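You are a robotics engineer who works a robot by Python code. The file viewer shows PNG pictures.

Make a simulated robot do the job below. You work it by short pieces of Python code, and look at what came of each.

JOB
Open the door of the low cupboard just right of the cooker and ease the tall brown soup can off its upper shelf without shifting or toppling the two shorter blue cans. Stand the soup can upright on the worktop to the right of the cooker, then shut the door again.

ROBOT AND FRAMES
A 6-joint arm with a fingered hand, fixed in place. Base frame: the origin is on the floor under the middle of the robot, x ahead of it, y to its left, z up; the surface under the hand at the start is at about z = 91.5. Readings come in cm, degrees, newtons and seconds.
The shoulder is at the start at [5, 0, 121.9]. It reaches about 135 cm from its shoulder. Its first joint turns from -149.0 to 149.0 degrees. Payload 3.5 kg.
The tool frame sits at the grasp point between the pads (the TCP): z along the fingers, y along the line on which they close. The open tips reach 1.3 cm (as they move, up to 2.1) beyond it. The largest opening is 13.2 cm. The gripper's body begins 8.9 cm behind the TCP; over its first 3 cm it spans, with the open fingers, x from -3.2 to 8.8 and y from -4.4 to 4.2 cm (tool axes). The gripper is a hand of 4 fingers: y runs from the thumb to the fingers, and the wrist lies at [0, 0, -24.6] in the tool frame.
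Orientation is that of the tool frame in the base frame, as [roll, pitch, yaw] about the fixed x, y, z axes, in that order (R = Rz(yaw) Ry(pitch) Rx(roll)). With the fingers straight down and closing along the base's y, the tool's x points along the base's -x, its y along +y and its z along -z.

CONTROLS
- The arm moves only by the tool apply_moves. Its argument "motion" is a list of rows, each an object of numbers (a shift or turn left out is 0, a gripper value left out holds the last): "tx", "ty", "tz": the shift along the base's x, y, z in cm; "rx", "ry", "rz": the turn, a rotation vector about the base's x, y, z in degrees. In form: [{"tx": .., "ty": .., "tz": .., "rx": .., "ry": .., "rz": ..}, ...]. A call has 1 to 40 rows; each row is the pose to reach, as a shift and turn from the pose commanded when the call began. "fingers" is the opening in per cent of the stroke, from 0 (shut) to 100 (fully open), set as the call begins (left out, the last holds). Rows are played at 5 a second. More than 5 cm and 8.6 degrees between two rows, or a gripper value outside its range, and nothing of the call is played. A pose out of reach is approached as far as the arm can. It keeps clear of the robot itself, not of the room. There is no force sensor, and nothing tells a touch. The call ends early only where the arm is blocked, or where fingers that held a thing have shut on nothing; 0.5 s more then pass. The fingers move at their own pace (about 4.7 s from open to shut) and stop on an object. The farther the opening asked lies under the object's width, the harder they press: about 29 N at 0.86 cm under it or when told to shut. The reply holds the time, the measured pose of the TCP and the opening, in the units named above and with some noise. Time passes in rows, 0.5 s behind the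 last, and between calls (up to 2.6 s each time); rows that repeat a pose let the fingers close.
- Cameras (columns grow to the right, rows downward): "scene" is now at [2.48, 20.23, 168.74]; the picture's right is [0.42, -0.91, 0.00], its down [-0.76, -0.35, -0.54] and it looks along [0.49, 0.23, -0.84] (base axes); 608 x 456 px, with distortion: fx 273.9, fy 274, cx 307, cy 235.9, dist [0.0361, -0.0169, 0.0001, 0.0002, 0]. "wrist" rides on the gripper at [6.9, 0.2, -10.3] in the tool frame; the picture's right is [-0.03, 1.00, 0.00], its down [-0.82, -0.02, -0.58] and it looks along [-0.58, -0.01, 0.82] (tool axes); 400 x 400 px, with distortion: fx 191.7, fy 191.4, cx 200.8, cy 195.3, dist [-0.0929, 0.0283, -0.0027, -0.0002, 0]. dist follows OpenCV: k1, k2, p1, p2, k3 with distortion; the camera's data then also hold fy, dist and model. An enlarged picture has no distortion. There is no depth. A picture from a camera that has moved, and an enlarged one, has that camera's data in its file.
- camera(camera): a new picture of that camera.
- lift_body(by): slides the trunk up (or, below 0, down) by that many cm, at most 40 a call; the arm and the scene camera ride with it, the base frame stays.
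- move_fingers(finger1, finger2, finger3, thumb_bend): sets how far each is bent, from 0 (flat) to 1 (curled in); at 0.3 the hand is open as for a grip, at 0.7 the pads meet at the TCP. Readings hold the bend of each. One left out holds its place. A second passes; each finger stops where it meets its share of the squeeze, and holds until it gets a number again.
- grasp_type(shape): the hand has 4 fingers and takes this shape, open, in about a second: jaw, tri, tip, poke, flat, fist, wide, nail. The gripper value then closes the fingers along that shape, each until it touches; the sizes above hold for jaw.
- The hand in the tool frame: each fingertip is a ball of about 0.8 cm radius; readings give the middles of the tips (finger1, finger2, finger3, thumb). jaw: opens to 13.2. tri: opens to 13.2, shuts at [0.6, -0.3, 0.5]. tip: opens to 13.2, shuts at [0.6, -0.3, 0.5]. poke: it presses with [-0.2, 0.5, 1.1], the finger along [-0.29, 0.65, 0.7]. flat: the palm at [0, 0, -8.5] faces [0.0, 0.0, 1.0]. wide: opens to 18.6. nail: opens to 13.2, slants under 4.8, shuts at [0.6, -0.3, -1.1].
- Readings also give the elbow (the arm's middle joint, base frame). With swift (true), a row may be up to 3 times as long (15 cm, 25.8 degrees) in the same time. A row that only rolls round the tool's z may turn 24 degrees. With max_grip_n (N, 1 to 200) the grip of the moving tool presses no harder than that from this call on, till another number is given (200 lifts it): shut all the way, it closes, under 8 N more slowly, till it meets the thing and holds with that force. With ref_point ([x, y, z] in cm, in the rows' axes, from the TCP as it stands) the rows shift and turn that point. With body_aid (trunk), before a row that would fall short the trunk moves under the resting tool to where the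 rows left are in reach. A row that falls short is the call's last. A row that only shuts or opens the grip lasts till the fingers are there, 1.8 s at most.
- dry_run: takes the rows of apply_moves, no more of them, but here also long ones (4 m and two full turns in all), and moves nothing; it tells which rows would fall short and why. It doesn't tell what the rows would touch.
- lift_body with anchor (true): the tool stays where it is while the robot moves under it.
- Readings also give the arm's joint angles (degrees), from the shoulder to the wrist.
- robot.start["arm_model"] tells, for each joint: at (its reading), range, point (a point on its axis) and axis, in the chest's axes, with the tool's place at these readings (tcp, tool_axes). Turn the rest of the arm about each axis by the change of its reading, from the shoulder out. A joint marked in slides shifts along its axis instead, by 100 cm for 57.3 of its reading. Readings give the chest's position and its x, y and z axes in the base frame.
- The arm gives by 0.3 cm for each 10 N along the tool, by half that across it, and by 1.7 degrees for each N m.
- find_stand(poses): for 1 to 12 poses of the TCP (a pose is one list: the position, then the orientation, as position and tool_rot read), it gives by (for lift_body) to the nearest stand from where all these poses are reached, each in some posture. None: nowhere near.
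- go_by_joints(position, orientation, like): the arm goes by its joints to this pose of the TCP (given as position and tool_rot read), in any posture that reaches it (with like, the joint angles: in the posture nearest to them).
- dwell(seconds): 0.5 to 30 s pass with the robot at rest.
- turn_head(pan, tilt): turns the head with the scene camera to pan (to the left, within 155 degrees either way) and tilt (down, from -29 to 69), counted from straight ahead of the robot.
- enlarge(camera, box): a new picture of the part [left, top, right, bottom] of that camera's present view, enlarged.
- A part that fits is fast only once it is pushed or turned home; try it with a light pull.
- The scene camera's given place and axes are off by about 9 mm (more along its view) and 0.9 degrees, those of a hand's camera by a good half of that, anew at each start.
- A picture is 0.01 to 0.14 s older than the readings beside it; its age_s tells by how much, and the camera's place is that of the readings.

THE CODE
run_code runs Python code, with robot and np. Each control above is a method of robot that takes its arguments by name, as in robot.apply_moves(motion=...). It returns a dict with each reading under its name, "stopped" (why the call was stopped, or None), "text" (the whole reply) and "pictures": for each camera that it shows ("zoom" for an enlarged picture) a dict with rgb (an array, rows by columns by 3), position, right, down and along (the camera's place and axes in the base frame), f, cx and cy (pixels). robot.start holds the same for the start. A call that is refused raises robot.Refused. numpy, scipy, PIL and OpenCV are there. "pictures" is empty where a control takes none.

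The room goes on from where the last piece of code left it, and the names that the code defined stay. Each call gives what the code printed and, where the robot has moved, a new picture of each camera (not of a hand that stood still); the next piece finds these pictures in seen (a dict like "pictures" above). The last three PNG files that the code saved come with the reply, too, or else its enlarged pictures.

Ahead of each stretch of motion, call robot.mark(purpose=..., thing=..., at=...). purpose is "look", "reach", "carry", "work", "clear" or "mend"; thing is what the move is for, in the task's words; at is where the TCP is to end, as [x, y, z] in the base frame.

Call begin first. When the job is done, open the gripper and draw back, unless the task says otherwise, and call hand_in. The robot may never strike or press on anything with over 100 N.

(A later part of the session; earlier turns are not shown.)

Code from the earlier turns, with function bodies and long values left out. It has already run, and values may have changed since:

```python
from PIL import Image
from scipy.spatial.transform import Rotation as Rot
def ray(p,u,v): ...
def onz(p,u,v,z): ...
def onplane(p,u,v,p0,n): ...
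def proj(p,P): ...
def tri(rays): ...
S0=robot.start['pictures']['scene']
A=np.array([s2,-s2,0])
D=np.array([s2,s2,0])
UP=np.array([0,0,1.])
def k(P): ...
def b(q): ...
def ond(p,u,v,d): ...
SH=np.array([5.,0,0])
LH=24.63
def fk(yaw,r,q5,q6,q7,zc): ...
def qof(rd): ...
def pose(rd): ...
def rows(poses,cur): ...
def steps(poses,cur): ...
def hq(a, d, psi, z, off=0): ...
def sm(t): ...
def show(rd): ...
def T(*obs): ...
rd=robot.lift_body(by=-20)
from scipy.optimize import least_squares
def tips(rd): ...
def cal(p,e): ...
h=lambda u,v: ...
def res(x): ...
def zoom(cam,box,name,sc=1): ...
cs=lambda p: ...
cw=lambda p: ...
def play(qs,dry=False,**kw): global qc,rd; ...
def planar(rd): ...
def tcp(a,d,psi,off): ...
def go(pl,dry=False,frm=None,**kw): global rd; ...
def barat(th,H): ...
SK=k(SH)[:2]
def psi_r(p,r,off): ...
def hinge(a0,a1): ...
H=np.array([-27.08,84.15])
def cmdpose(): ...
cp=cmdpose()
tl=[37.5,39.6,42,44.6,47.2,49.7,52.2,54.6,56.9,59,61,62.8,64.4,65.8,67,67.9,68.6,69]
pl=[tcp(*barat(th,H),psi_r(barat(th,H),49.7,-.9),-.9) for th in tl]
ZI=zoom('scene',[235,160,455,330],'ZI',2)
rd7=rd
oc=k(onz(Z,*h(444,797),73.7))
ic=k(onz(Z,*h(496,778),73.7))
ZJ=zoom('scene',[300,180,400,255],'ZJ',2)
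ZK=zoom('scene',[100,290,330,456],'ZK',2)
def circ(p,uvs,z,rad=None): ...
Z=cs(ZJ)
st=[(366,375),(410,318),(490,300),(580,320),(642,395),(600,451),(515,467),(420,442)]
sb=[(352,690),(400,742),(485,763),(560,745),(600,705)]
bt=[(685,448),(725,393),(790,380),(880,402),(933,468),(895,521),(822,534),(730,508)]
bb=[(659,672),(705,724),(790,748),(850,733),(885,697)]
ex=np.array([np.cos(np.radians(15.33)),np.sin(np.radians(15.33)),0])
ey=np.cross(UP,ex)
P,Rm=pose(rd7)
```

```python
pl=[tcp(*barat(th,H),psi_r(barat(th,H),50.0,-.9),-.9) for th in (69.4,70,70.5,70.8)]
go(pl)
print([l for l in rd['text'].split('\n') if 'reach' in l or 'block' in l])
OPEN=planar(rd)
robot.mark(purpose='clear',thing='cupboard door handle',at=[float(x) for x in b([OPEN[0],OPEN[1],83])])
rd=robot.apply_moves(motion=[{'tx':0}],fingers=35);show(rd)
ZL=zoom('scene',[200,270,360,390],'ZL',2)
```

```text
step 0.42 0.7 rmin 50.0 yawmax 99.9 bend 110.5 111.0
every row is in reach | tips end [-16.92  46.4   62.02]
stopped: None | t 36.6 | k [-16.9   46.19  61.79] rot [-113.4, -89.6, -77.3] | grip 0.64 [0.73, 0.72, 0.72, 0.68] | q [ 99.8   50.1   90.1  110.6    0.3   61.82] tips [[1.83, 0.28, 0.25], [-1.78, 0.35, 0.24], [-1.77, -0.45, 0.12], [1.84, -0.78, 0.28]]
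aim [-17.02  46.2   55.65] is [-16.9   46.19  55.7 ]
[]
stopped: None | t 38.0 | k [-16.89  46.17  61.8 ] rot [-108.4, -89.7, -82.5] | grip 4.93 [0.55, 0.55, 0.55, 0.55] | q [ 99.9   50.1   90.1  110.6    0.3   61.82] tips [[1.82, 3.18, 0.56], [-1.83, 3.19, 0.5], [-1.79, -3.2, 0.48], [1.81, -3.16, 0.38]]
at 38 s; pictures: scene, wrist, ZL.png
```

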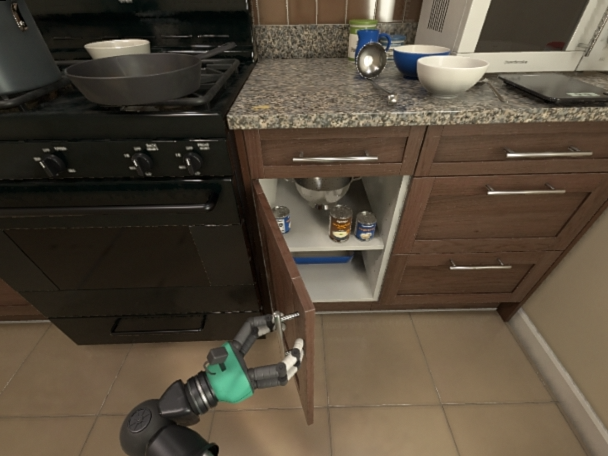

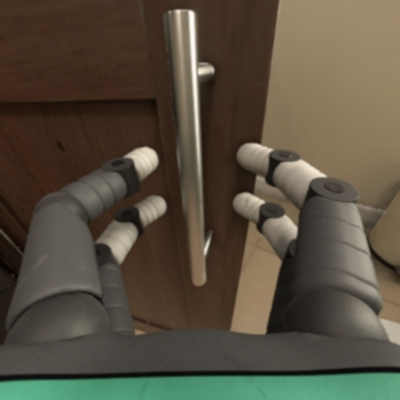

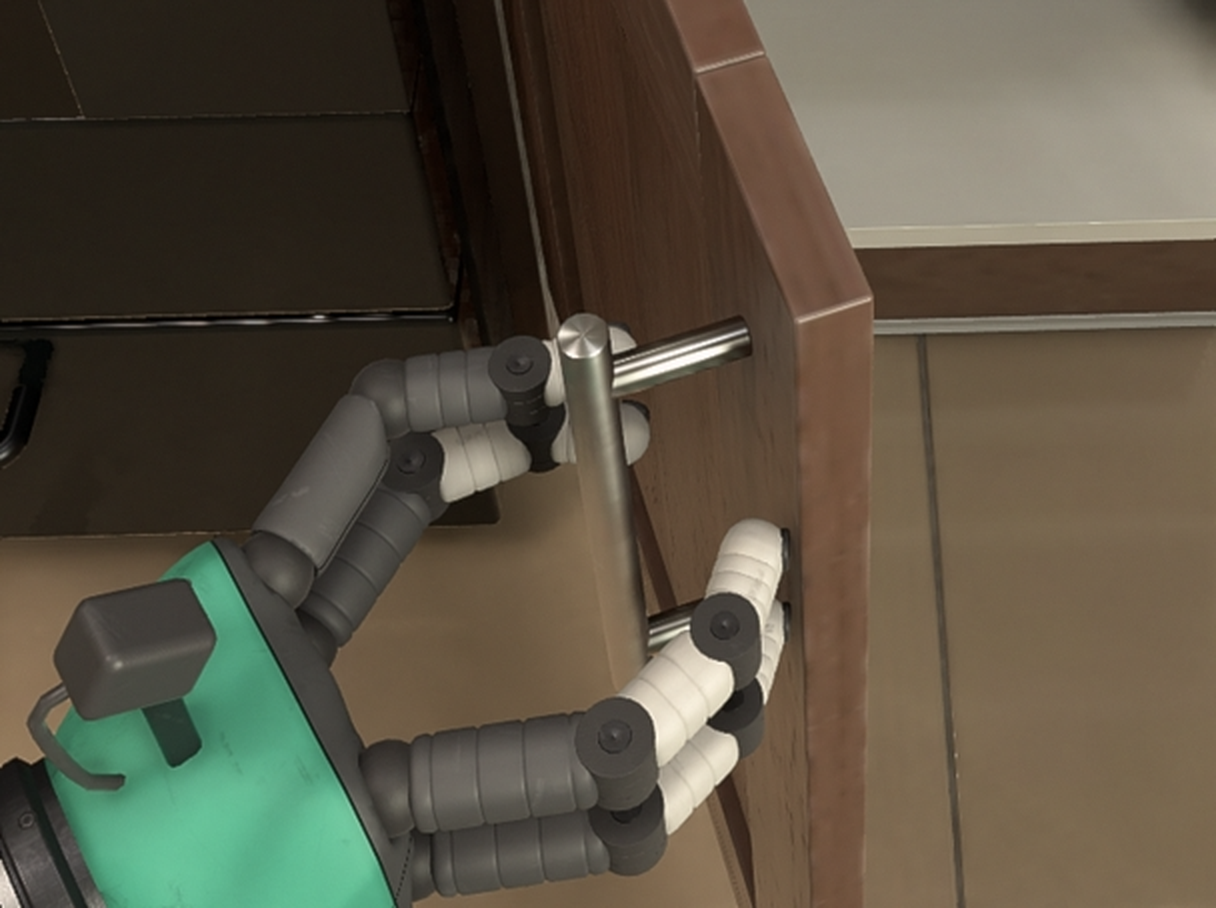

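```python
Z=cs(ZL);W8=seen['wrist'];rd8=rd
oc=k(onz(Z,*h(797,322),73.7));ic=k(onz(Z,*h(872,297),73.7));TH=np.degrees(np.arctan2(H[1]-oc[1],oc[0]-H[0]));print('door corners',oc,ic,TH,'bar',k(onz(Z,*h(583,336),70.1)))
rd=robot.lift_body(by=20.5);show(rd)
ZM=zoom('scene',[290,215,390,290],'ZM',2)
ZN=zoom('scene',[220,210,420,400],'ZN',2)
```

```text
door corners [-13.64  43.25  73.7 ] [-12.08  43.8   73.7 ] 71.80704266920928 bar [-18.43  45.39  70.1 ]
stopped: None | t 40.8 | k [-16.91  46.13  82.24] rot [-96.1, -89.8, -94.6] | grip 4.54 [0.56, 0.56, 0.56, 0.56] | q [ 99.9   50.1   90.   110.6    0.3   82.24] tips [[1.85, 3.05, 0.57], [-1.77, 3.18, 0.47], [-1.8, -3.1, 0.56], [1.83, -3.01, 0.54]]
at 41 s; pictures: scene, wrist, ZM.png, ZN.png
```

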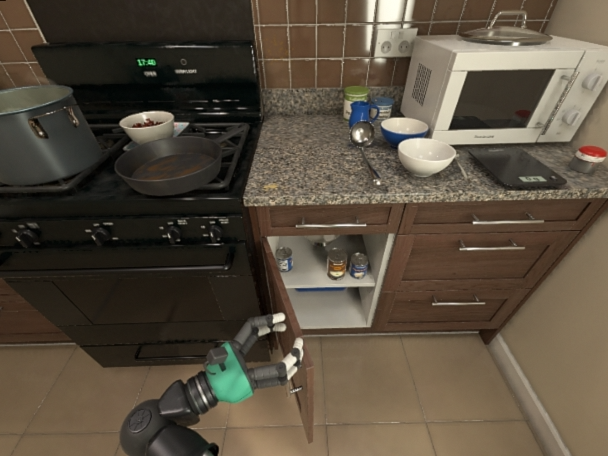

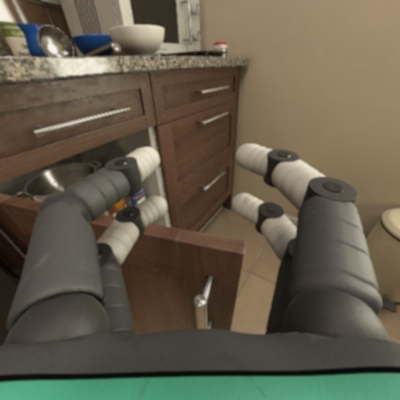

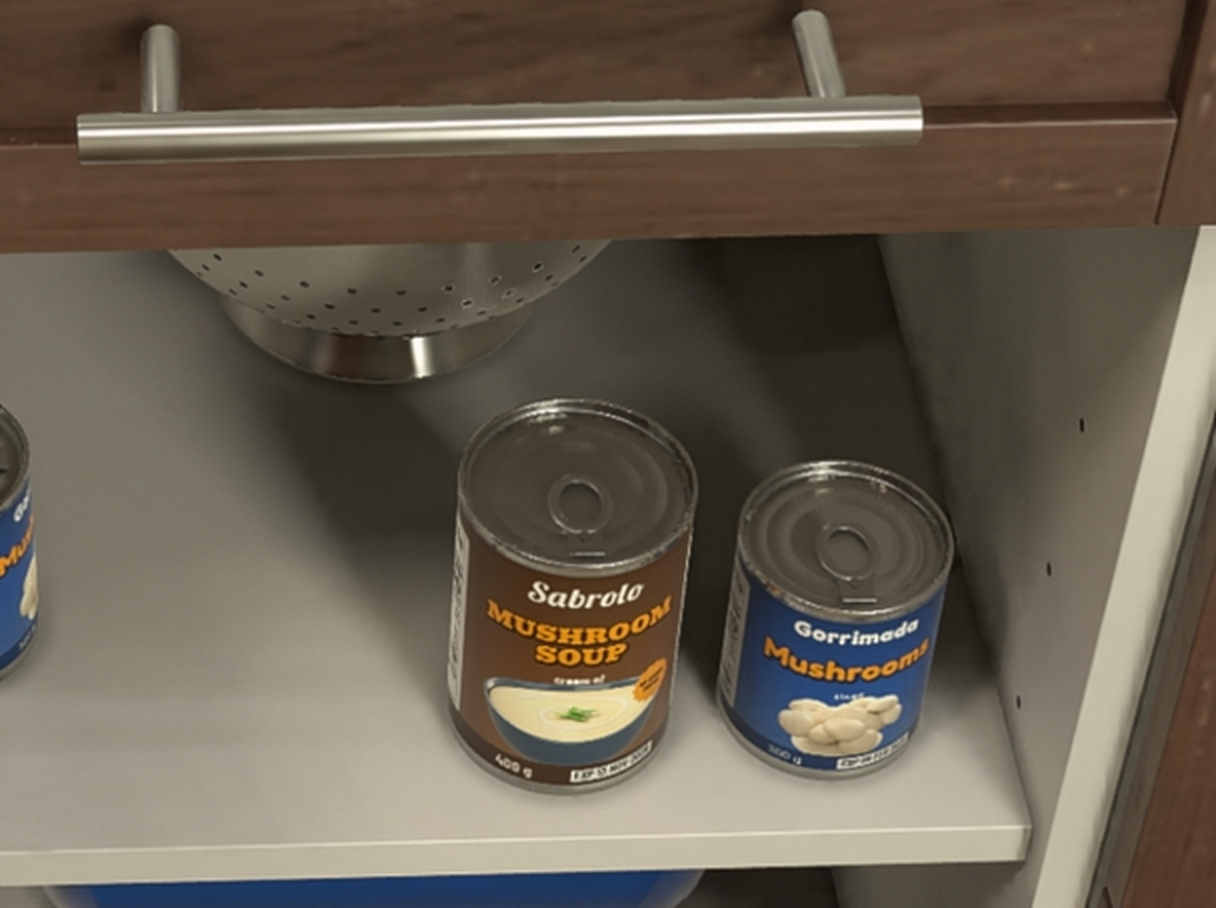

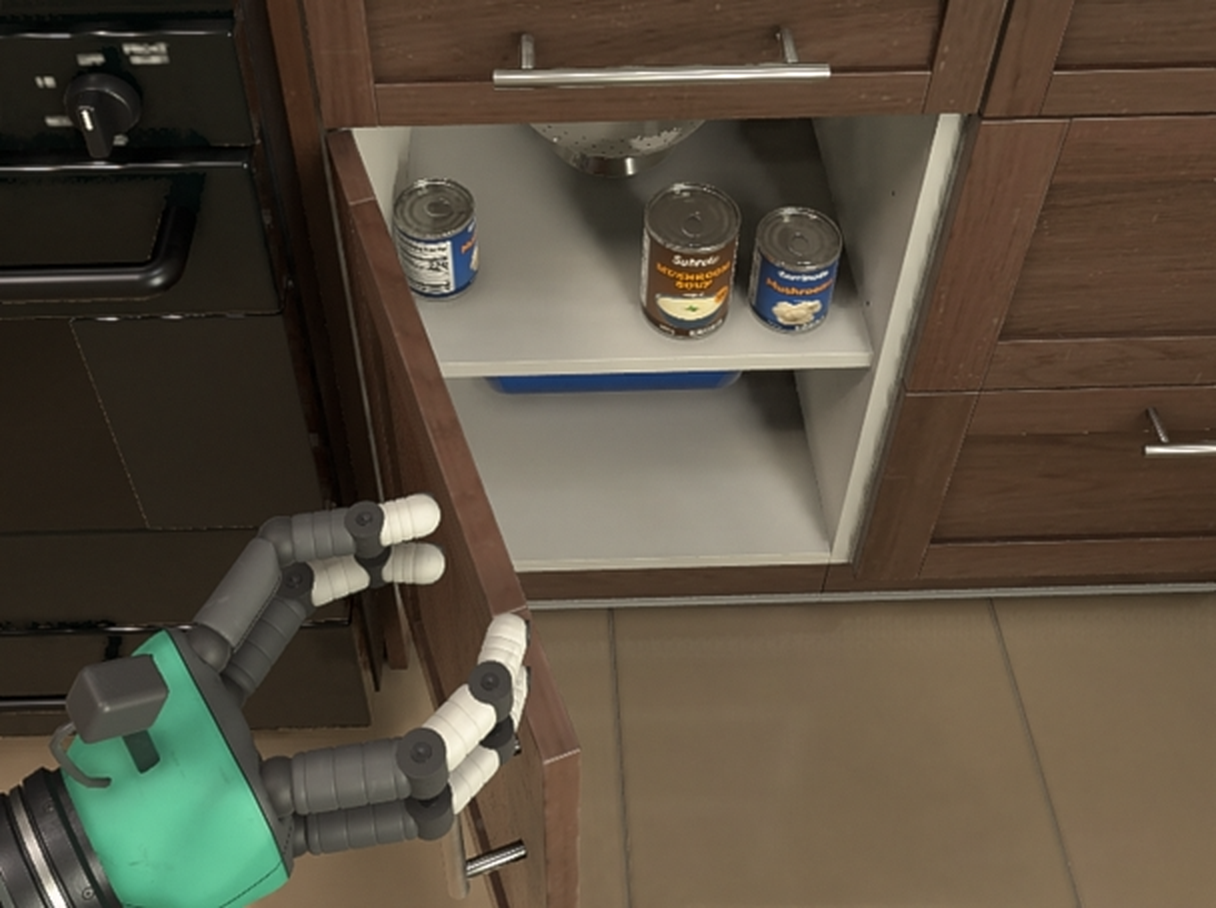

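```python
Z=cs(ZM)
print('shelf corner',T((cs(ZM),h(1030,825)),(cs(ZJ),h(1019,792))),'door',k(onz(cs(ZN),*h(580,750),73.7)))
st2=[(456,480),(495,417),(570,397),(655,420),(698,490),(660,552),(585,573),(495,548)]
bt2=[(736,532),(770,478),(835,460),(912,483),(953,545),(920,601),(852,619),(775,594)]
for zt in (55.5,56,56.5): print(zt,circ(Z,st2,zt),circ(cs(ZJ),st,zt))
for zt in (52.5,53,53.5): print(zt,circ(Z,bt2,zt),circ(cs(ZJ),bt,zt))
print('left blue',k(onz(cs(ZN),*h(434,208),53)))
SOUP=np.array([-.83,93.4]);BLUE=np.array([8.07,93.5]);BLUE2=k(onz(cs(ZN),*h(434,208),53))[:2]
RB=Rot.from_matrix(np.array([[0,0,1],[0,-1,0],[1,0,0.]]))
def ori(psi,pit): return Rot.from_euler('z',45-psi,degrees=True)*Rot.from_euler('y',pit,degrees=True)*RB
def wp(be,r,psi,pit,zc):
    # arm bearing (right +), wrist radius, hand heading, pitch down, trunk height -> pose
    Rm=ori(psi,pit);y=np.radians(45-be)
    return SH+r*np.array([np.cos(y),np.sin(y),0])+UP*zc+Rm.apply([0,0,LH]),Rm
def inv(P,Rm):
    z=Rm.apply([0,0,1]);w=k(P-z*LH);v=w[:2]-SK
    return np.array([np.degrees(np.arctan2(v[0],v[1])),np.linalg.norm(v),np.degrees(np.arctan2(z@A,z@D)),np.degrees(np.arcsin(-z[2])),w[2]])
def boxd(Q,lo,hi):
    e=np.maximum(np.array(lo)-Q,Q-np.array(hi));return np.linalg.norm(np.maximum(e,0),axis=1)+np.minimum(e.max(1),0)
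def cyld(Q,c,r,z0,z1):
    e=np.stack([np.linalg.norm(Q[:,:2]-c,axis=1)-r,np.maximum(z0-Q[:,2],Q[:,2]-z1)],1);return np.linalg.norm(np.maximum(e,0),axis=1)+np.minimum(e.max(1),0)
KM=np.stack([A,D,UP])
def body(P,Rm,op):
    y=op/2+.8;S=[]
    j2=np.interp(y,[.8,3.1,4.6,7.4],[3.95,5,5.4,5.9]);j3=np.interp(y,[.8,3.1,4.6,7.4],[2.6,4.6,5.6,7.2])
    ch=np.array([[3.05,-9.1,1.15],[j2,-4.7,1.1],[j3,-1.6,1.],[y,.5,.82]])
    for sx in(-1.8,1.8):
        for sy in(-1,1):
            for p,q in zip(ch,ch[1:]):
                for t in(.33,.67,1): v=p+(q-p)*t;S.append([sx,sy*v[0],v[1],v[2]])
    for sx in(-2,2):
        for sy in(-3,3): S+= [[sx,sy,-10.2,1.6],[sx,sy,-12.5,1.6]]
    S+=[[7.5,0,-11.2,1.9],[0,0,-15.5,3.6],[0,0,-19.5,4.4],[0,0,-LH,5]]
    S=np.array(S);Q=(P+Rm.apply(S[:,:3]))@KM.T;rad=list(S[:,3]);w=Q[-1];s=np.array([*SK,w[2]]);L=np.linalg.norm(w-s);u=(w-s)/L
    ex=[]
    for t in np.arange(25,L,1.):
        for dz in(-1.2,1.2):
            ex.append(s+u*t+[0,0,dz]);rad.append(4.6 if t<34 or t>L-12 else 3.9)
    return np.vstack([Q,ex]),np.array(rad)
def clear(poses,op,soup=True):
    out={}
    for P,Rm in poses:
        Q,r=body(P,Rm,op);c,s=np.cos(np.radians(TH)),np.sin(np.radians(TH));V=Q[:,:2]-H
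        Qd=np.stack([V@[c,-s],V@[s,c],Q[:,2]],1)
        ds=dict(door=boxd(Qd,[0,0,15],[42.9,1.8,73.7]),top=boxd(Q,[-29,84.1,72.9],[75,140,91]),right=boxd(Q,[14,84.1,0],[75,140,91]),counter=boxd(Q,[-29,79.8,88],[77,140,91.5]),drbar=boxd(Q,[-15.7,79.6,80.4],[4.4,84,81.8]),shelf=boxd(Q,[-25,87.8,43],[14,140,45]),blue=cyld(Q,BLUE,3.5,45,53),blue2=cyld(Q,BLUE2,3.5,45,53),col=cyld(Q,[-5.6,116],11.8,45,57))
        if soup: ds['soup']=cyld(Q,SOUP,3.75,45,55.9)
        for n,v in ds.items(): out[n]=min(out.get(n,99),round(float((v-r).min()),1))
    return out
for psi,pit in [(28,20),(30,15),(30,20),(32,20),(28,15),(30,10)]:
    Rm=ori(psi,pit);P=b([*SOUP,52.6])-Rm.apply([0,0,.4])
    print(psi,pit,inv(P,Rm),clear([(P,Rm)],10))
```

```text
shelf corner (array([13.98, 87.44, 45.36]), array([0., 0.])) door [-12.07  43.84  73.7 ]
55.5 [-0.8  93.58  3.91] [-0.69 93.92  3.87]
56 [-0.89 93.09  3.88] [-0.81 93.24  3.84]
56.5 [-0.97 92.59  3.86] [-0.92 92.56  3.8 ]
52.5 [ 8.14 93.73  3.52] [ 8.26 94.11  3.55]
53 [ 8.   93.26  3.5 ] [ 8.07 93.47  3.52]
53.5 [ 7.87 92.78  3.48] [ 7.88 92.82  3.49]
left blue [-21.85  97.77  53.  ]
28 20 [-12.57  70.79  28.    20.    61.16] {'door': 2.4, 'top': 7.4, 'right': 8.6, 'counter': 22.2, 'drbar': 15.0, 'shelf': 5.1, 'blue': 0.6, 'blue2': 10.2, 'col': 6.6, 'soup': 1.3}
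30 15 [-13.43  70.86  30.    15.    59.08] {'door': 1.8, 'top': 8.2, 'right': 8.7, 'counter': 23.3, 'drbar': 15.7, 'shelf': 5.0, 'blue': 0.8, 'blue2': 10.2, 'col': 6.6, 'soup': 1.2}
30 20 [-13.06  71.34  30.    20.    61.16] {'door': 2.1, 'top': 7.4, 'right': 8.6, 'counter': 22.0, 'drbar': 14.7, 'shelf': 5.1, 'blue': 0.6, 'blue2': 10.2, 'col': 6.5, 'soup': 1.3}
32 20 [-13.53  71.91  32.    20.    61.16] {'door': 1.7, 'top': 7.4, 'right': 8.7, 'counter': 22.0, 'drbar': 14.8, 'shelf': 5.1, 'blue': 0.7, 'blue2': 10.0, 'col': 6.3, 'soup': 1.3}
28 15 [-12.92  70.3   28.    15.    59.08] {'door': 2.2, 'top': 8.2, 'right': 8.6, 'counter': 23.3, 'drbar': 15.7, 'shelf': 5.0, 'blue': 0.7, 'blue2': 10.3, 'col': 6.8, 'soup': 1.2}
30 10 [-13.69  70.52  30.    10.    56.95] {'door': 1.6, 'top': 9.0, 'right': 8.8, 'counter': 24.1, 'drbar': 16.5, 'shelf': 5.0, 'blue': 0.8, 'blue2': 10.2, 'col': 6.7, 'soup': 1.2}
at 41 s; pictures: none, as the robot has not moved
```

```python
SOUP=np.array([-.93,92.75]);BLUE=np.array([7.88,92.8])
def move(pp,cur,dry=False,**kw):
    global rd
    m=rows(pp,cur);t=robot.dry_run(motion=m)['text'].split('\n')[0];print('steps',np.round(steps(pp,cur),2),t)
    if dry or 'every row' not in t: return False
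    rd=robot.apply_moves(motion=m,**kw);show(rd)
    print([l for l in rd['text'].split('\n') if 'reach' in l or 'block' in l])
    print('aim',k(pp[-1][0]),inv(*pp[-1]),'is',inv(*pose(rd)));return True
w0=inv(*pose(rd));w0[3]=0;w0[4]=rd['chest position'][2];print(w0,cmdpose())
w1=np.array([-6,50.5,20,18,w0[4]])
N=22;pp=[]
for i in range(1,N+1):
    t=i/N;e=.4*t+.6*sm(t)
    pp.append(wp(*(w0+(w1-w0)*np.array([e,e,sm((t-.15)/.85),sm((t-.45)/.55),0]))))
cl=clear(pp,10);print(cl)
cl2=clear([wp(*w1[:4],z) for z in np.arange(82,59,-1.)],10);print(cl2)
Rg=ori(30,18);Pg=b([*SOUP,53.1])-Rg.apply([0,0,.4])
if min(cl.values())>2 and min(cl2.values())>2:
    robot.mark(purpose='reach',thing='tall brown soup can',at=[float(x) for x in Pg])
    move(pp,wp(*w0),fingers=74)
    WN=zoom('wrist',[60,90,300,330],'WN',2)
```

```text
[-54.86  49.89  55.7    0.    82.24] [-17.03  46.25  82.32]
{'door': 2.7, 'top': 4.6, 'right': 8.7, 'counter': 7.3, 'drbar': 1.8, 'shelf': 28.7, 'blue': 22.9, 'blue2': 31.9, 'col': 30.5, 'soup': 19.5}
{'door': 6.6, 'top': 4.6, 'right': 8.7, 'counter': 10.3, 'drbar': 3.6, 'shelf': 10.7, 'blue': 11.3, 'blue2': 25.6, 'col': 25.3, 'soup': 9.6}
at 41 s; pictures: scene, wrist
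```

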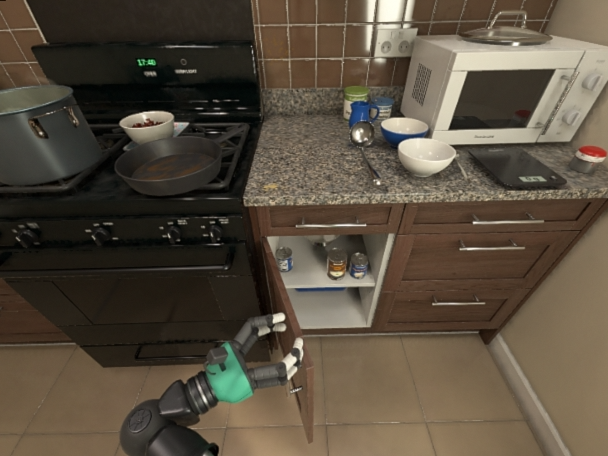

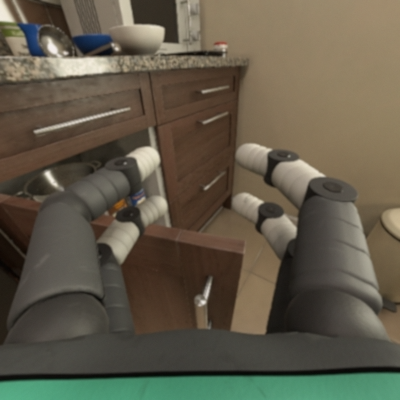

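```python
w1=np.array([-6,50.2,24,18,w0[4]])
pp=[]
for i in range(1,N+1):
    t=i/N;e=.4*t+.6*sm(t)
    pp.append(wp(*(w0+(w1-w0)*np.array([e,e,sm((t-.3)/.7),sm((t-.42)/.55),0]))))
cl=clear(pp,10);print(cl)
if min(cl.values())>2:
    robot.mark(purpose='reach',thing='tall brown soup can',at=[float(x) for x in Pg])
    move(pp,wp(*w0),fingers=74)
    WN=zoom('wrist',[20,40,300,320],'WN',2)
```

```text
{'door': 2.7, 'top': 5.1, 'right': 9.8, 'counter': 8.6, 'drbar': 3.0, 'shelf': 28.9, 'blue': 22.9, 'blue2': 33.2, 'col': 31.2, 'soup': 20.0}
steps [2.61 3.78] every row is in reach
stopped: None | t 45.7 | k [ 7.5  74.93 74.75] rot [-179.6, -72.2, 20.5] | grip 9.6 [0.4, 0.41, 0.41, 0.42] | q [ 51.2   50.27 122.6   34.6  -27.6   82.24] tips [[1.79, 5.65, 0.57], [-1.76, 5.71, 0.45], [-1.74, -5.6, 0.43], [1.78, -5.7, 0.52]]
[]
aim [ 7.82 74.86 74.63] [-6.   50.2  24.   18.   82.24] is [-6.39 50.3  24.08 17.8  82.28]
at 46 s; pictures: scene, wrist, WN.png
```

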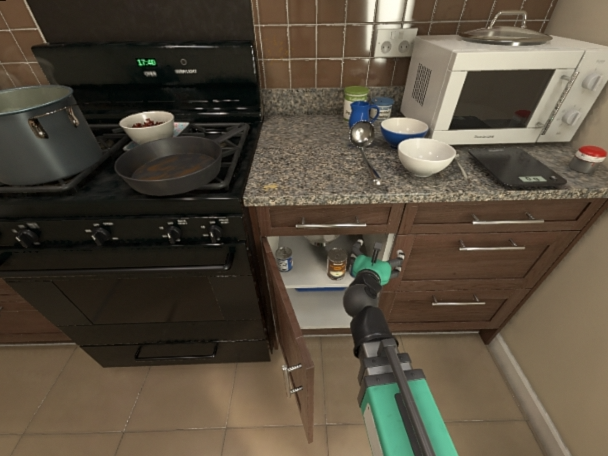

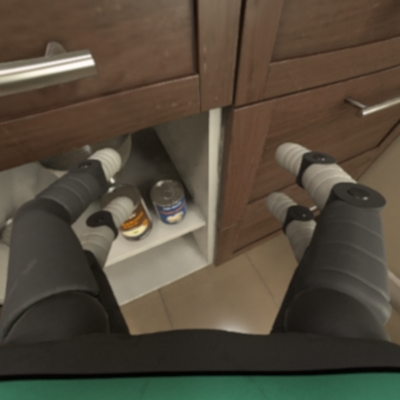

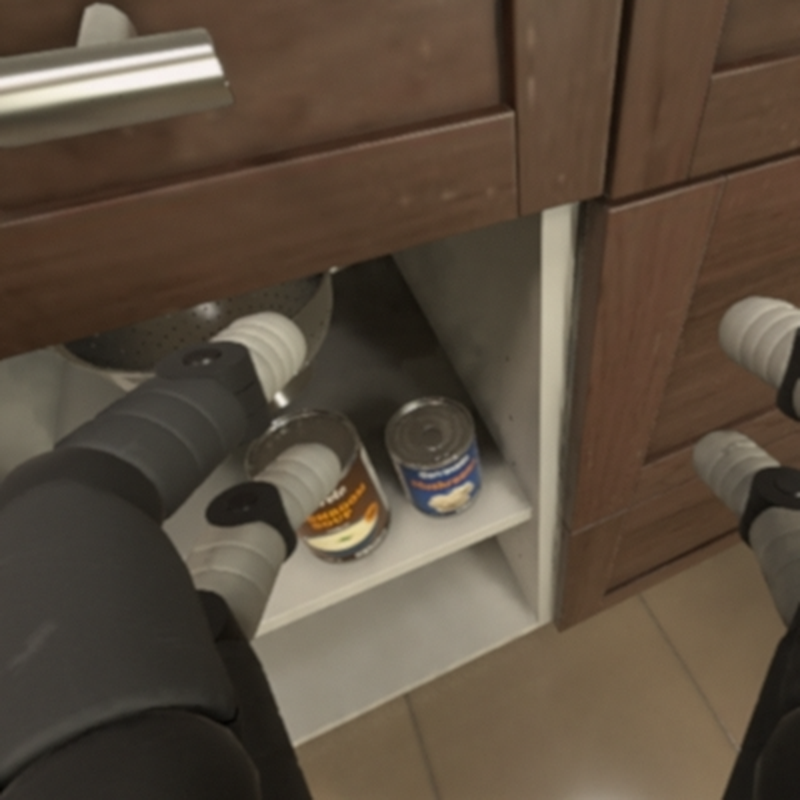

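```python
print('shelf corner',T((cs(ZM),h(1030,825)),(cs(ZJ),h(1019,792)),(cw(WN),h(531,508))))
bt3=[(386,437),(398,408),(430,397),(462,404),(475,428),(465,455),(435,468),(402,462)]
for zt in (53,53.5,54): print(zt,circ(cw(WN),bt3,zt),circ(cs(ZJ),bt,zt))
rd=robot.lift_body(by=-21.6);show(rd);rd9=rd
WO=zoom('wrist',[0,0,240,240],'WO',2)
ZO=zoom('scene',[240,180,440,400],'ZO',2)
```

```text
shelf corner (array([14.09, 87.62, 45.17]), array([0.04, 0.03, 0.06]))
53 [ 8.21 93.41  3.63] [ 8.07 93.47  3.52]
53.5 [ 8.16 92.99  3.57] [ 7.88 92.82  3.49]
54 [ 8.1  92.58  3.52] [ 7.7  92.18  3.46]
stopped: None | t 48.4 | k [ 7.68 74.94 53.09] rot [-179.6, -72.0, 20.6] | grip 9.6 [0.4, 0.41, 0.41, 0.42] | q [ 51.2   50.27 122.6   34.7  -27.6   60.67] tips [[1.79, 5.65, 0.57], [-1.76, 5.71, 0.45], [-1.74, -5.6, 0.43], [1.78, -5.7, 0.52]]
at 48 s; pictures: scene, wrist, WO.png, ZO.png
```

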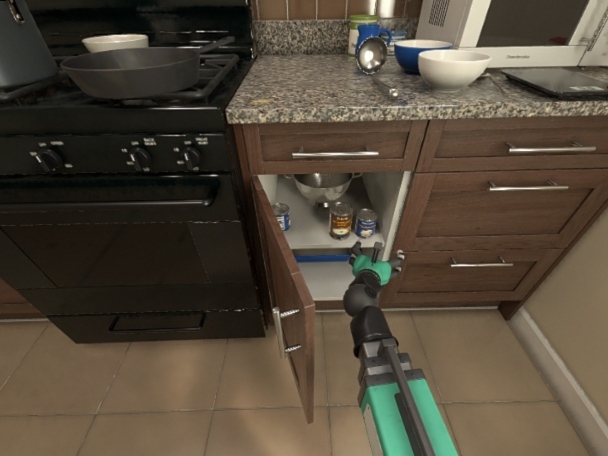

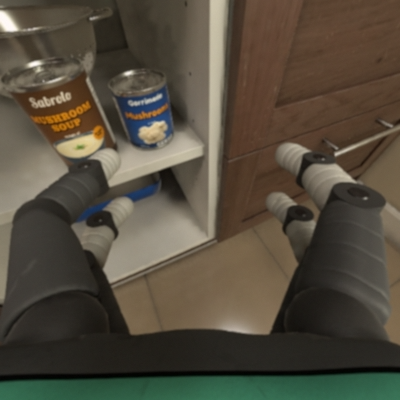

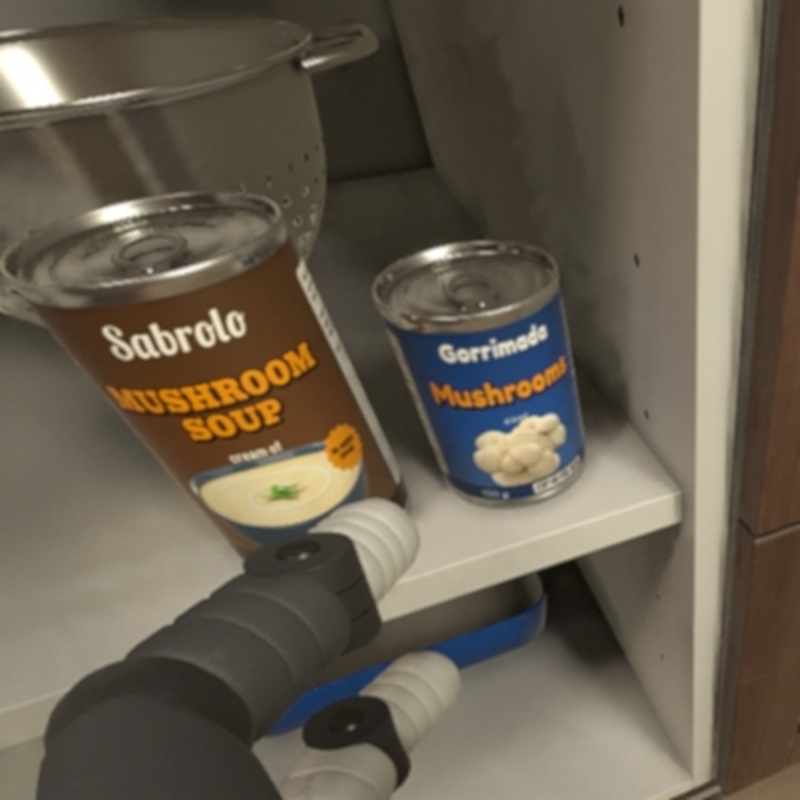

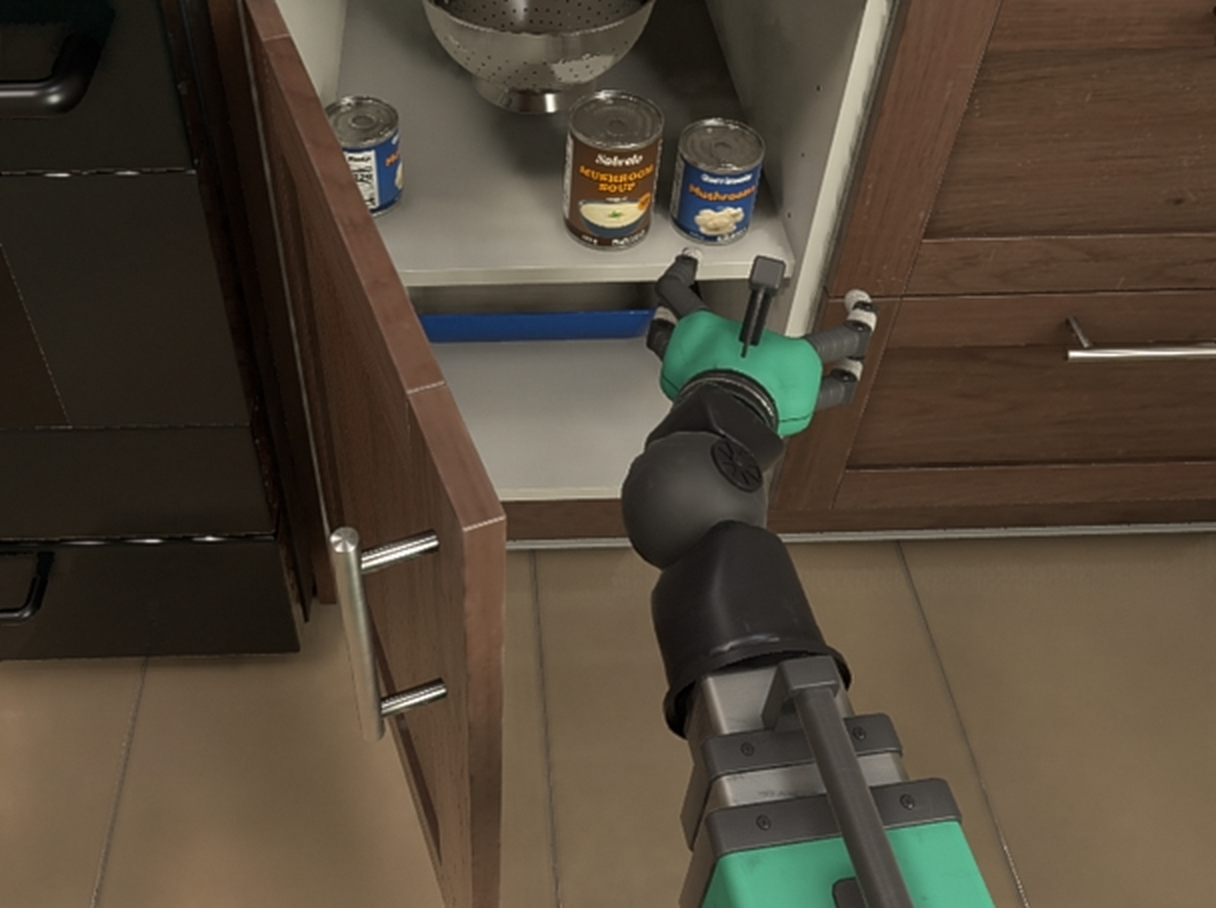

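```python
st4=[(0,266),(40,230),(110,205),(190,192),(255,195),(286,220),(250,247),(170,272),(70,289),(20,286)]
bt4=[(372,290),(400,259),(470,240),(530,244),(559,270),(535,298),(470,314),(405,316)]
for zt in (55.8,56,56.2,56.4): print(zt,circ(cw(WO),st4,zt),circ(cs(ZJ),st,zt))
for zt in (53,53.2,53.4): print(zt,circ(cw(WO),bt4,zt),circ(cw(WN),bt3,zt),circ(cs(ZJ),bt,zt))
print('shelf corner',T((cs(ZJ),h(1019,792)),(cw(WN),h(531,508)),(cw(WO),h(681,492))))
print(inv(*pose(rd)),cmdpose())
```

```text
55.8 [-1.41 96.04  4.3 ] [-0.76 93.51  3.85]
56 [-1.23 95.22  4.18] [-0.81 93.24  3.84]
56.2 [-1.05 94.4   4.06] [-0.85 92.97  3.82]
56.4 [-0.88 93.58  3.93] [-0.9  92.7   3.81]
53 [ 8.36 95.19  3.77] [ 8.21 93.41  3.63] [ 8.07 93.47  3.52]
53.2 [ 8.28 94.62  3.69] [ 8.19 93.24  3.61] [ 8.   93.21  3.51]
53.4 [ 8.21 94.05  3.62] [ 8.17 93.08  3.58] [ 7.92 92.95  3.5 ]
shelf corner (array([14.07, 87.46, 45.43]), array([0.11, 0.02, 0.09]))
[-6.14 50.29 23.98 18.   60.7 ] [ 7.71 75.   53.13]
at 48 s; pictures: scene, wrist
```

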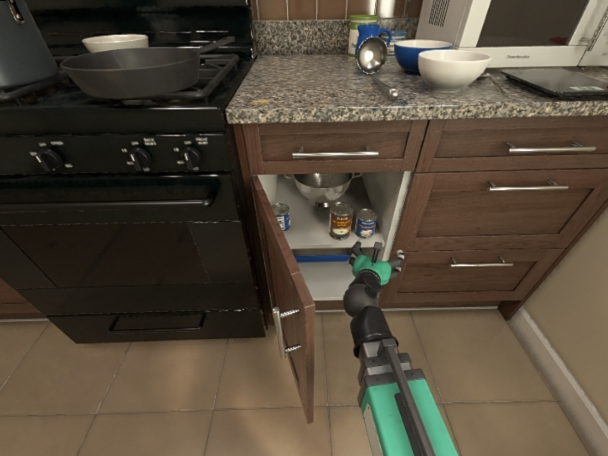

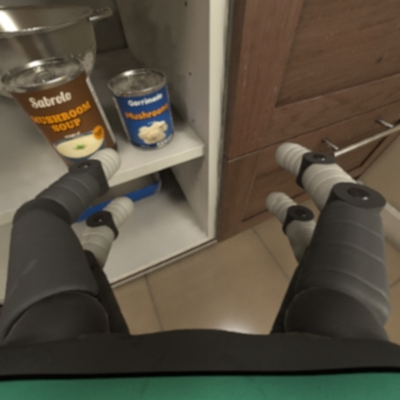

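```python
SOUP=np.array([-.8,92.65]);BLUE=np.array([8.0,92.75])
_cyld=cyld
def cyld(Q,c,r,z0,z1): return _cyld(Q,c,r,z0,z1+.7)
w0=np.array([-6.12,50.32,24,18,60.72])
Rg=ori(31,18);Pg=b([*SOUP,53.0])-Rg.apply([0,0.15,.35]);wg=inv(Pg,Rg);wg[4]=w0[4];print(wg)
wpre=np.array([-13.6,wg[1]-5.5,28,18,w0[4]])
N=12;pp=[]
for i in range(1,N+1):
    t=i/N;e=.3*t+.7*sm(t)
    pp.append(wp(*(w0+(wpre-w0)*np.array([e**1.2,e,e,0,0]))))
cl=clear(pp,9.7);print(cl,k(pp[-1][0]))
print(clear([wp(*(wpre+(wg-wpre)*t)) for t in np.linspace(0,1,10)],9.7))
if min(cl.values())>1:
    move(pp,wp(*w0))
    WP=zoom('wrist',[60,0,360,300],'WP',2)
    ZP=zoom('scene',[240,180,440,400],'ZP',2)
```

```text
[-13.64  70.82  31.    18.    60.72]
{'door': 1.7, 'top': 8.0, 'right': 4.9, 'counter': 22.4, 'drbar': 14.8, 'shelf': 5.4, 'blue': 3.4, 'blue2': 12.6, 'col': 12.1, 'soup': -0.3} [-0.83 87.71 53.11]
{'door': 1.6, 'top': 7.3, 'right': 8.5, 'counter': 22.4, 'drbar': 14.8, 'shelf': 5.4, 'blue': 0.5, 'blue2': 10.3, 'col': 7.1, 'soup': 0.0}
at 48 s; pictures: none, as the robot has not moved
```

```python
for op in (9.7,10.4):
    print('op',op)
    for r in (60,62,63,64,65,66,67,68,69,70,70.8):
        best=max(((min(c['soup'],c['blue']),ps,c['soup'],c['blue'],c['door']) for ps in np.arange(18,33,.5) for c in [clear([wp(-13.64,r,ps,18,60.72)],op)]))
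        print(r,best)
```

```text
op 9.7
60 (5.0, np.float64(18.0), 5.0, 6.7, 1.4)
62 (3.8, np.float64(19.5), 3.8, 5.4, 1.6)
63 (3.2, np.float64(20.5), 3.2, 4.7, 1.6)
64 (2.6, np.float64(22.0), 2.6, 4.0, 1.6)
65 (2.2, np.float64(23.0), 2.2, 3.4, 1.6)
66 (1.7, np.float64(24.5), 1.7, 2.8, 1.6)
67 (1.5, np.float64(25.5), 1.5, 2.3, 1.6)
68 (1.2, np.float64(27.0), 1.2, 1.7, 1.6)
69 (1.1, np.float64(28.5), 1.1, 1.2, 1.6)
70 (0.8, np.float64(30.5), 0.9, 0.8, 1.6)
70.8 (0.5, np.float64(32.0), 0.8, 0.5, 1.6)
op 10.4
60 (5.2, np.float64(18.0), 5.2, 6.6, 1.4)
62 (4.0, np.float64(19.5), 4.0, 5.3, 1.6)
63 (3.4, np.float64(20.5), 3.4, 4.6, 1.6)
64 (2.9, np.float64(22.0), 2.9, 4.0, 1.6)
65 (2.5, np.float64(23.0), 2.5, 3.3, 1.6)
66 (2.0, np.float64(24.5), 2.0, 2.7, 1.6)
67 (1.8, np.float64(25.5), 1.8, 2.2, 1.6)
68 (1.6, np.float64(27.0), 1.6, 1.6, 1.6)
69 (1.1, np.float64(29.0), 1.2, 1.1, 1.6)
70 (0.8, np.float64(28.5), 0.8, 0.8, 1.6)
70.8 (0.5, np.float64(30.0), 0.9, 0.5, 1.6)
at 48 s; pictures: none, as the robot has not moved
```

```python
wpre=np.array([-13.5,66.3,24.5,18,w0[4]])
pp=[]
for i in range(1,N+1):
    t=i/N;e=.3*t+.7*sm(t)
    pp.append(wp(*(w0+(wpre-w0)*np.array([e**.85,e,e,0,0])-[0,0,4*np.sin(np.pi*e**1.5),0,0])))
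cl=clear(pp,9.7);print(cl,k(pp[-1][0]))
if min(cl.values())>1:
    move(pp,wp(*w0))
    WP=zoom('wrist',[60,0,360,300],'WP',2)
    ZP=zoom('scene',[240,180,440,400],'ZP',2)
```

```text
{'door': 1.7, 'top': 7.6, 'right': 6.1, 'counter': 22.4, 'drbar': 14.8, 'shelf': 5.4, 'blue': 2.5, 'blue2': 10.7, 'col': 10.8, 'soup': 1.4} [-2.23 89.32 53.11]
steps [2.22 1.18] every row is in reach
stopped: None | t 51.3 | k [-2.28 89.31 53.19] rot [-179.9, -72.1, 20.4] | grip 9.6 [0.4, 0.41, 0.41, 0.42] | q [ 58.5   66.33 117.7   41.5  -21.4   60.72] tips [[1.79, 5.65, 0.57], [-1.76, 5.71, 0.45], [-1.74, -5.6, 0.43], [1.78, -5.7, 0.52]]
[]
aim [-2.23 89.32 53.11] [-13.5   66.3   24.5   18.    60.72] is [-13.55  66.29  24.49  17.9   60.76]
at 51 s; pictures: scene, wrist, WP.png, ZP.png
```

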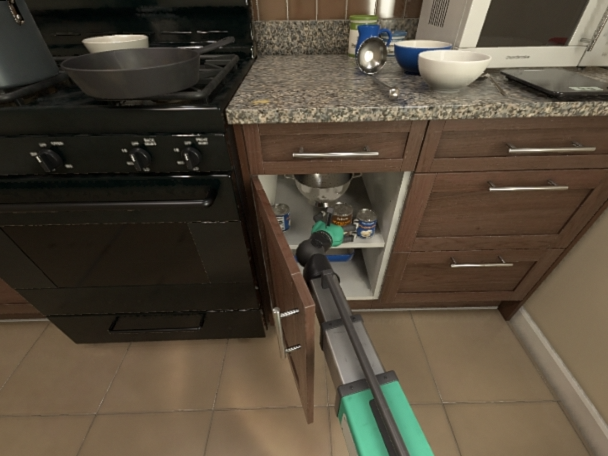

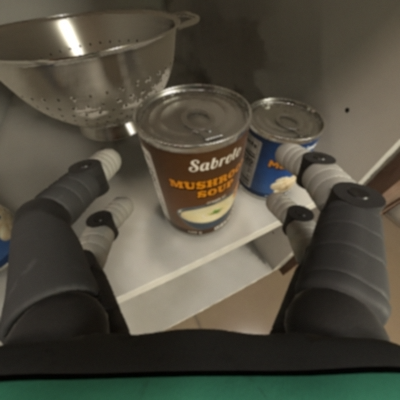

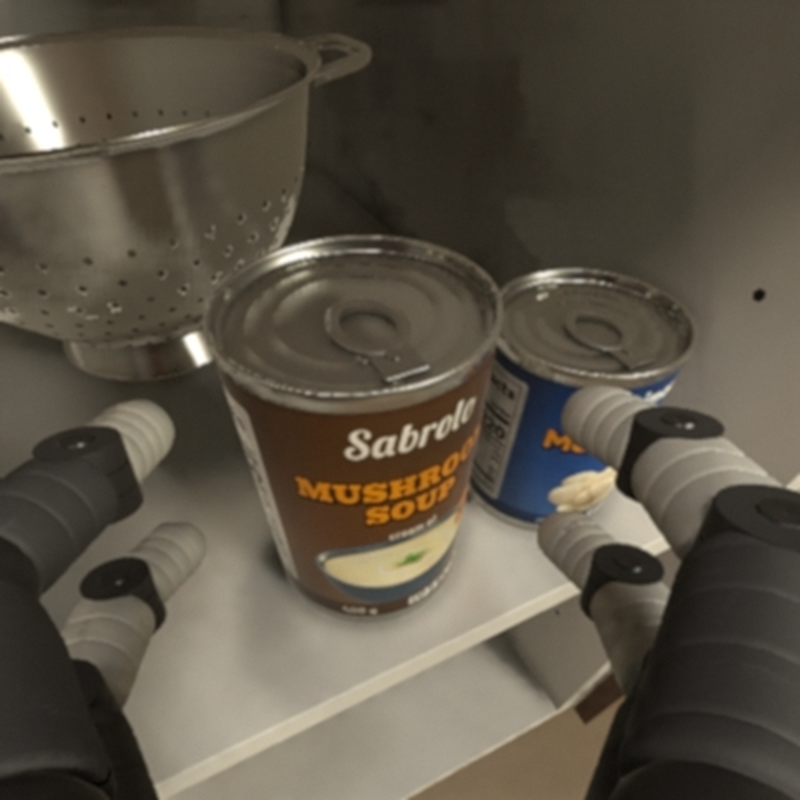

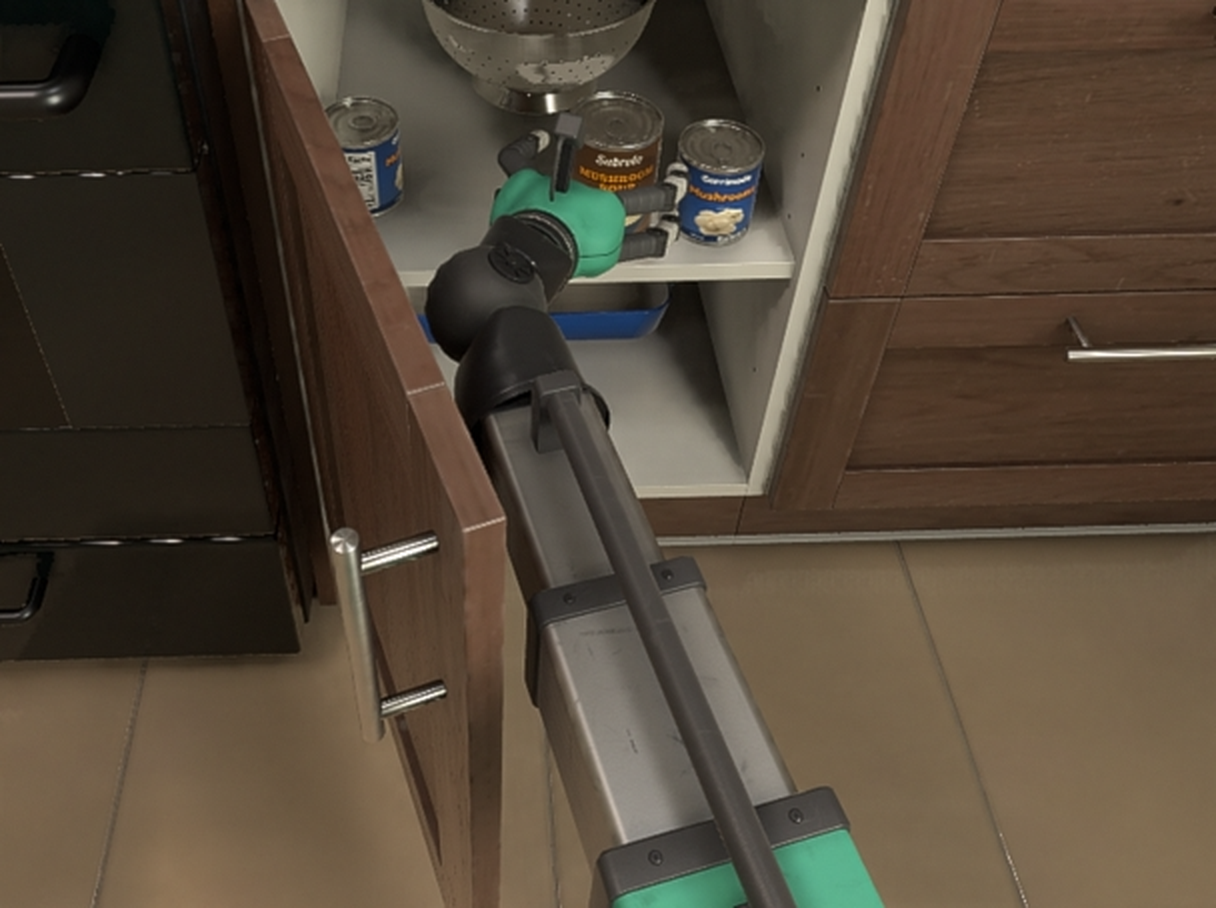

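```python
st5=[(204,320),(230,275),(290,243),(365,233),(440,246),(490,277),(502,310),(480,357),(420,387),(330,398),(255,383),(215,352)]
bt5=[(520,277),(575,268),(640,279),(685,307),(695,335),(675,366),(620,379),(560,370),(515,347)]
for zt in (56.2,56.4,56.6,56.8): print(zt,circ(cw(WP),st5,zt),circ(cw(WO),st4,zt),circ(cs(ZJ),st,zt))
for zt in (53.4,53.6,53.8): print(zt,circ(cw(WP),bt5,zt),circ(cw(WO),bt4,zt),circ(cw(WN),bt3,zt))
for z in (45.2,45.5): print(circ(cw(WP),[(290,578),(320,606),(370,617),(420,603),(453,568)],z,3.78))
print(proj(cw(WP),tips(rd))*2+.5)
```

```text
56.2 [-0.64 93.37  3.99] [-1.05 94.4   4.06] [-0.85 92.97  3.82]
56.4 [-0.78 93.02  3.87] [-0.88 93.58  3.93] [-0.9  92.7   3.81]
56.6 [-0.92 92.67  3.75] [-0.7  92.76  3.81] [-0.95 92.43  3.79]
56.8 [-1.07 92.32  3.62] [-0.52 91.94  3.68] [-0.99 92.16  3.78]
53.4 [ 8.34 93.16  3.55] [ 8.21 94.05  3.62] [ 8.17 93.08  3.58]
53.6 [ 8.05 92.92  3.47] [ 8.14 93.49  3.54] [ 8.15 92.91  3.56]
53.8 [ 7.76 92.68  3.39] [ 8.06 92.92  3.46] [ 8.13 92.75  3.54]
[-0.69 93.17]
[-0.73 93.06]
[[591.37 417.48]
 [567.02 534.69]
 [176.7  547.88]
 [135.52 435.12]]
at 51 s; pictures: none, as the robot has not moved
```

```python
SOUP=np.array([-.85,92.8]);BLUE=np.array([8.0,92.9])
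Rg=ori(31.5,18);Pg=b([*SOUP,53.0])-Rg.apply([0,0.05,.4]);wg=inv(Pg,Rg);wg[4]=w0[4];print(wg)
pp=[wp(*(wpre+(wg-wpre)*np.array([e,e,e**1.15,0,0]))) for e in (.15,.37,.6,.8,.93,1)]
print(clear(pp,9.1))
move(pp,wp(*wpre),fingers=69)
WQ=zoom('wrist',[70,50,350,330],'WQ',2)
ZQ=zoom('scene',[300,180,400,255],'ZQ',2)
```

```text
[-13.74  71.03  31.5   18.    60.72]
{'door': 1.6, 'top': 7.3, 'right': 9.2, 'counter': 22.4, 'drbar': 14.8, 'shelf': 5.4, 'blue': 0.7, 'blue2': 10.4, 'col': 7.2, 'soup': 0.8}
steps [0.78 1.66] every row is in reach
stopped: None | t 52.7 | k [-1.12 92.62 53.24] rot [-179.8, -72.0, 13.4] | grip 9.02 [0.42, 0.42, 0.42, 0.43] | q [ 58.8   71.21 114.6   48.   -17.    60.72] tips [[1.83, 5.38, 0.55], [-1.76, 5.4, 0.55], [-1.82, -5.41, 0.5], [1.8, -5.36, 0.48]]
[]
aim [-1.09 92.5  53.11] [-13.74  71.03  31.5   18.    60.72] is [-13.71  71.12  31.39  18.    60.85]
at 53 s; pictures: scene, wrist, WQ.png, ZQ.png
```

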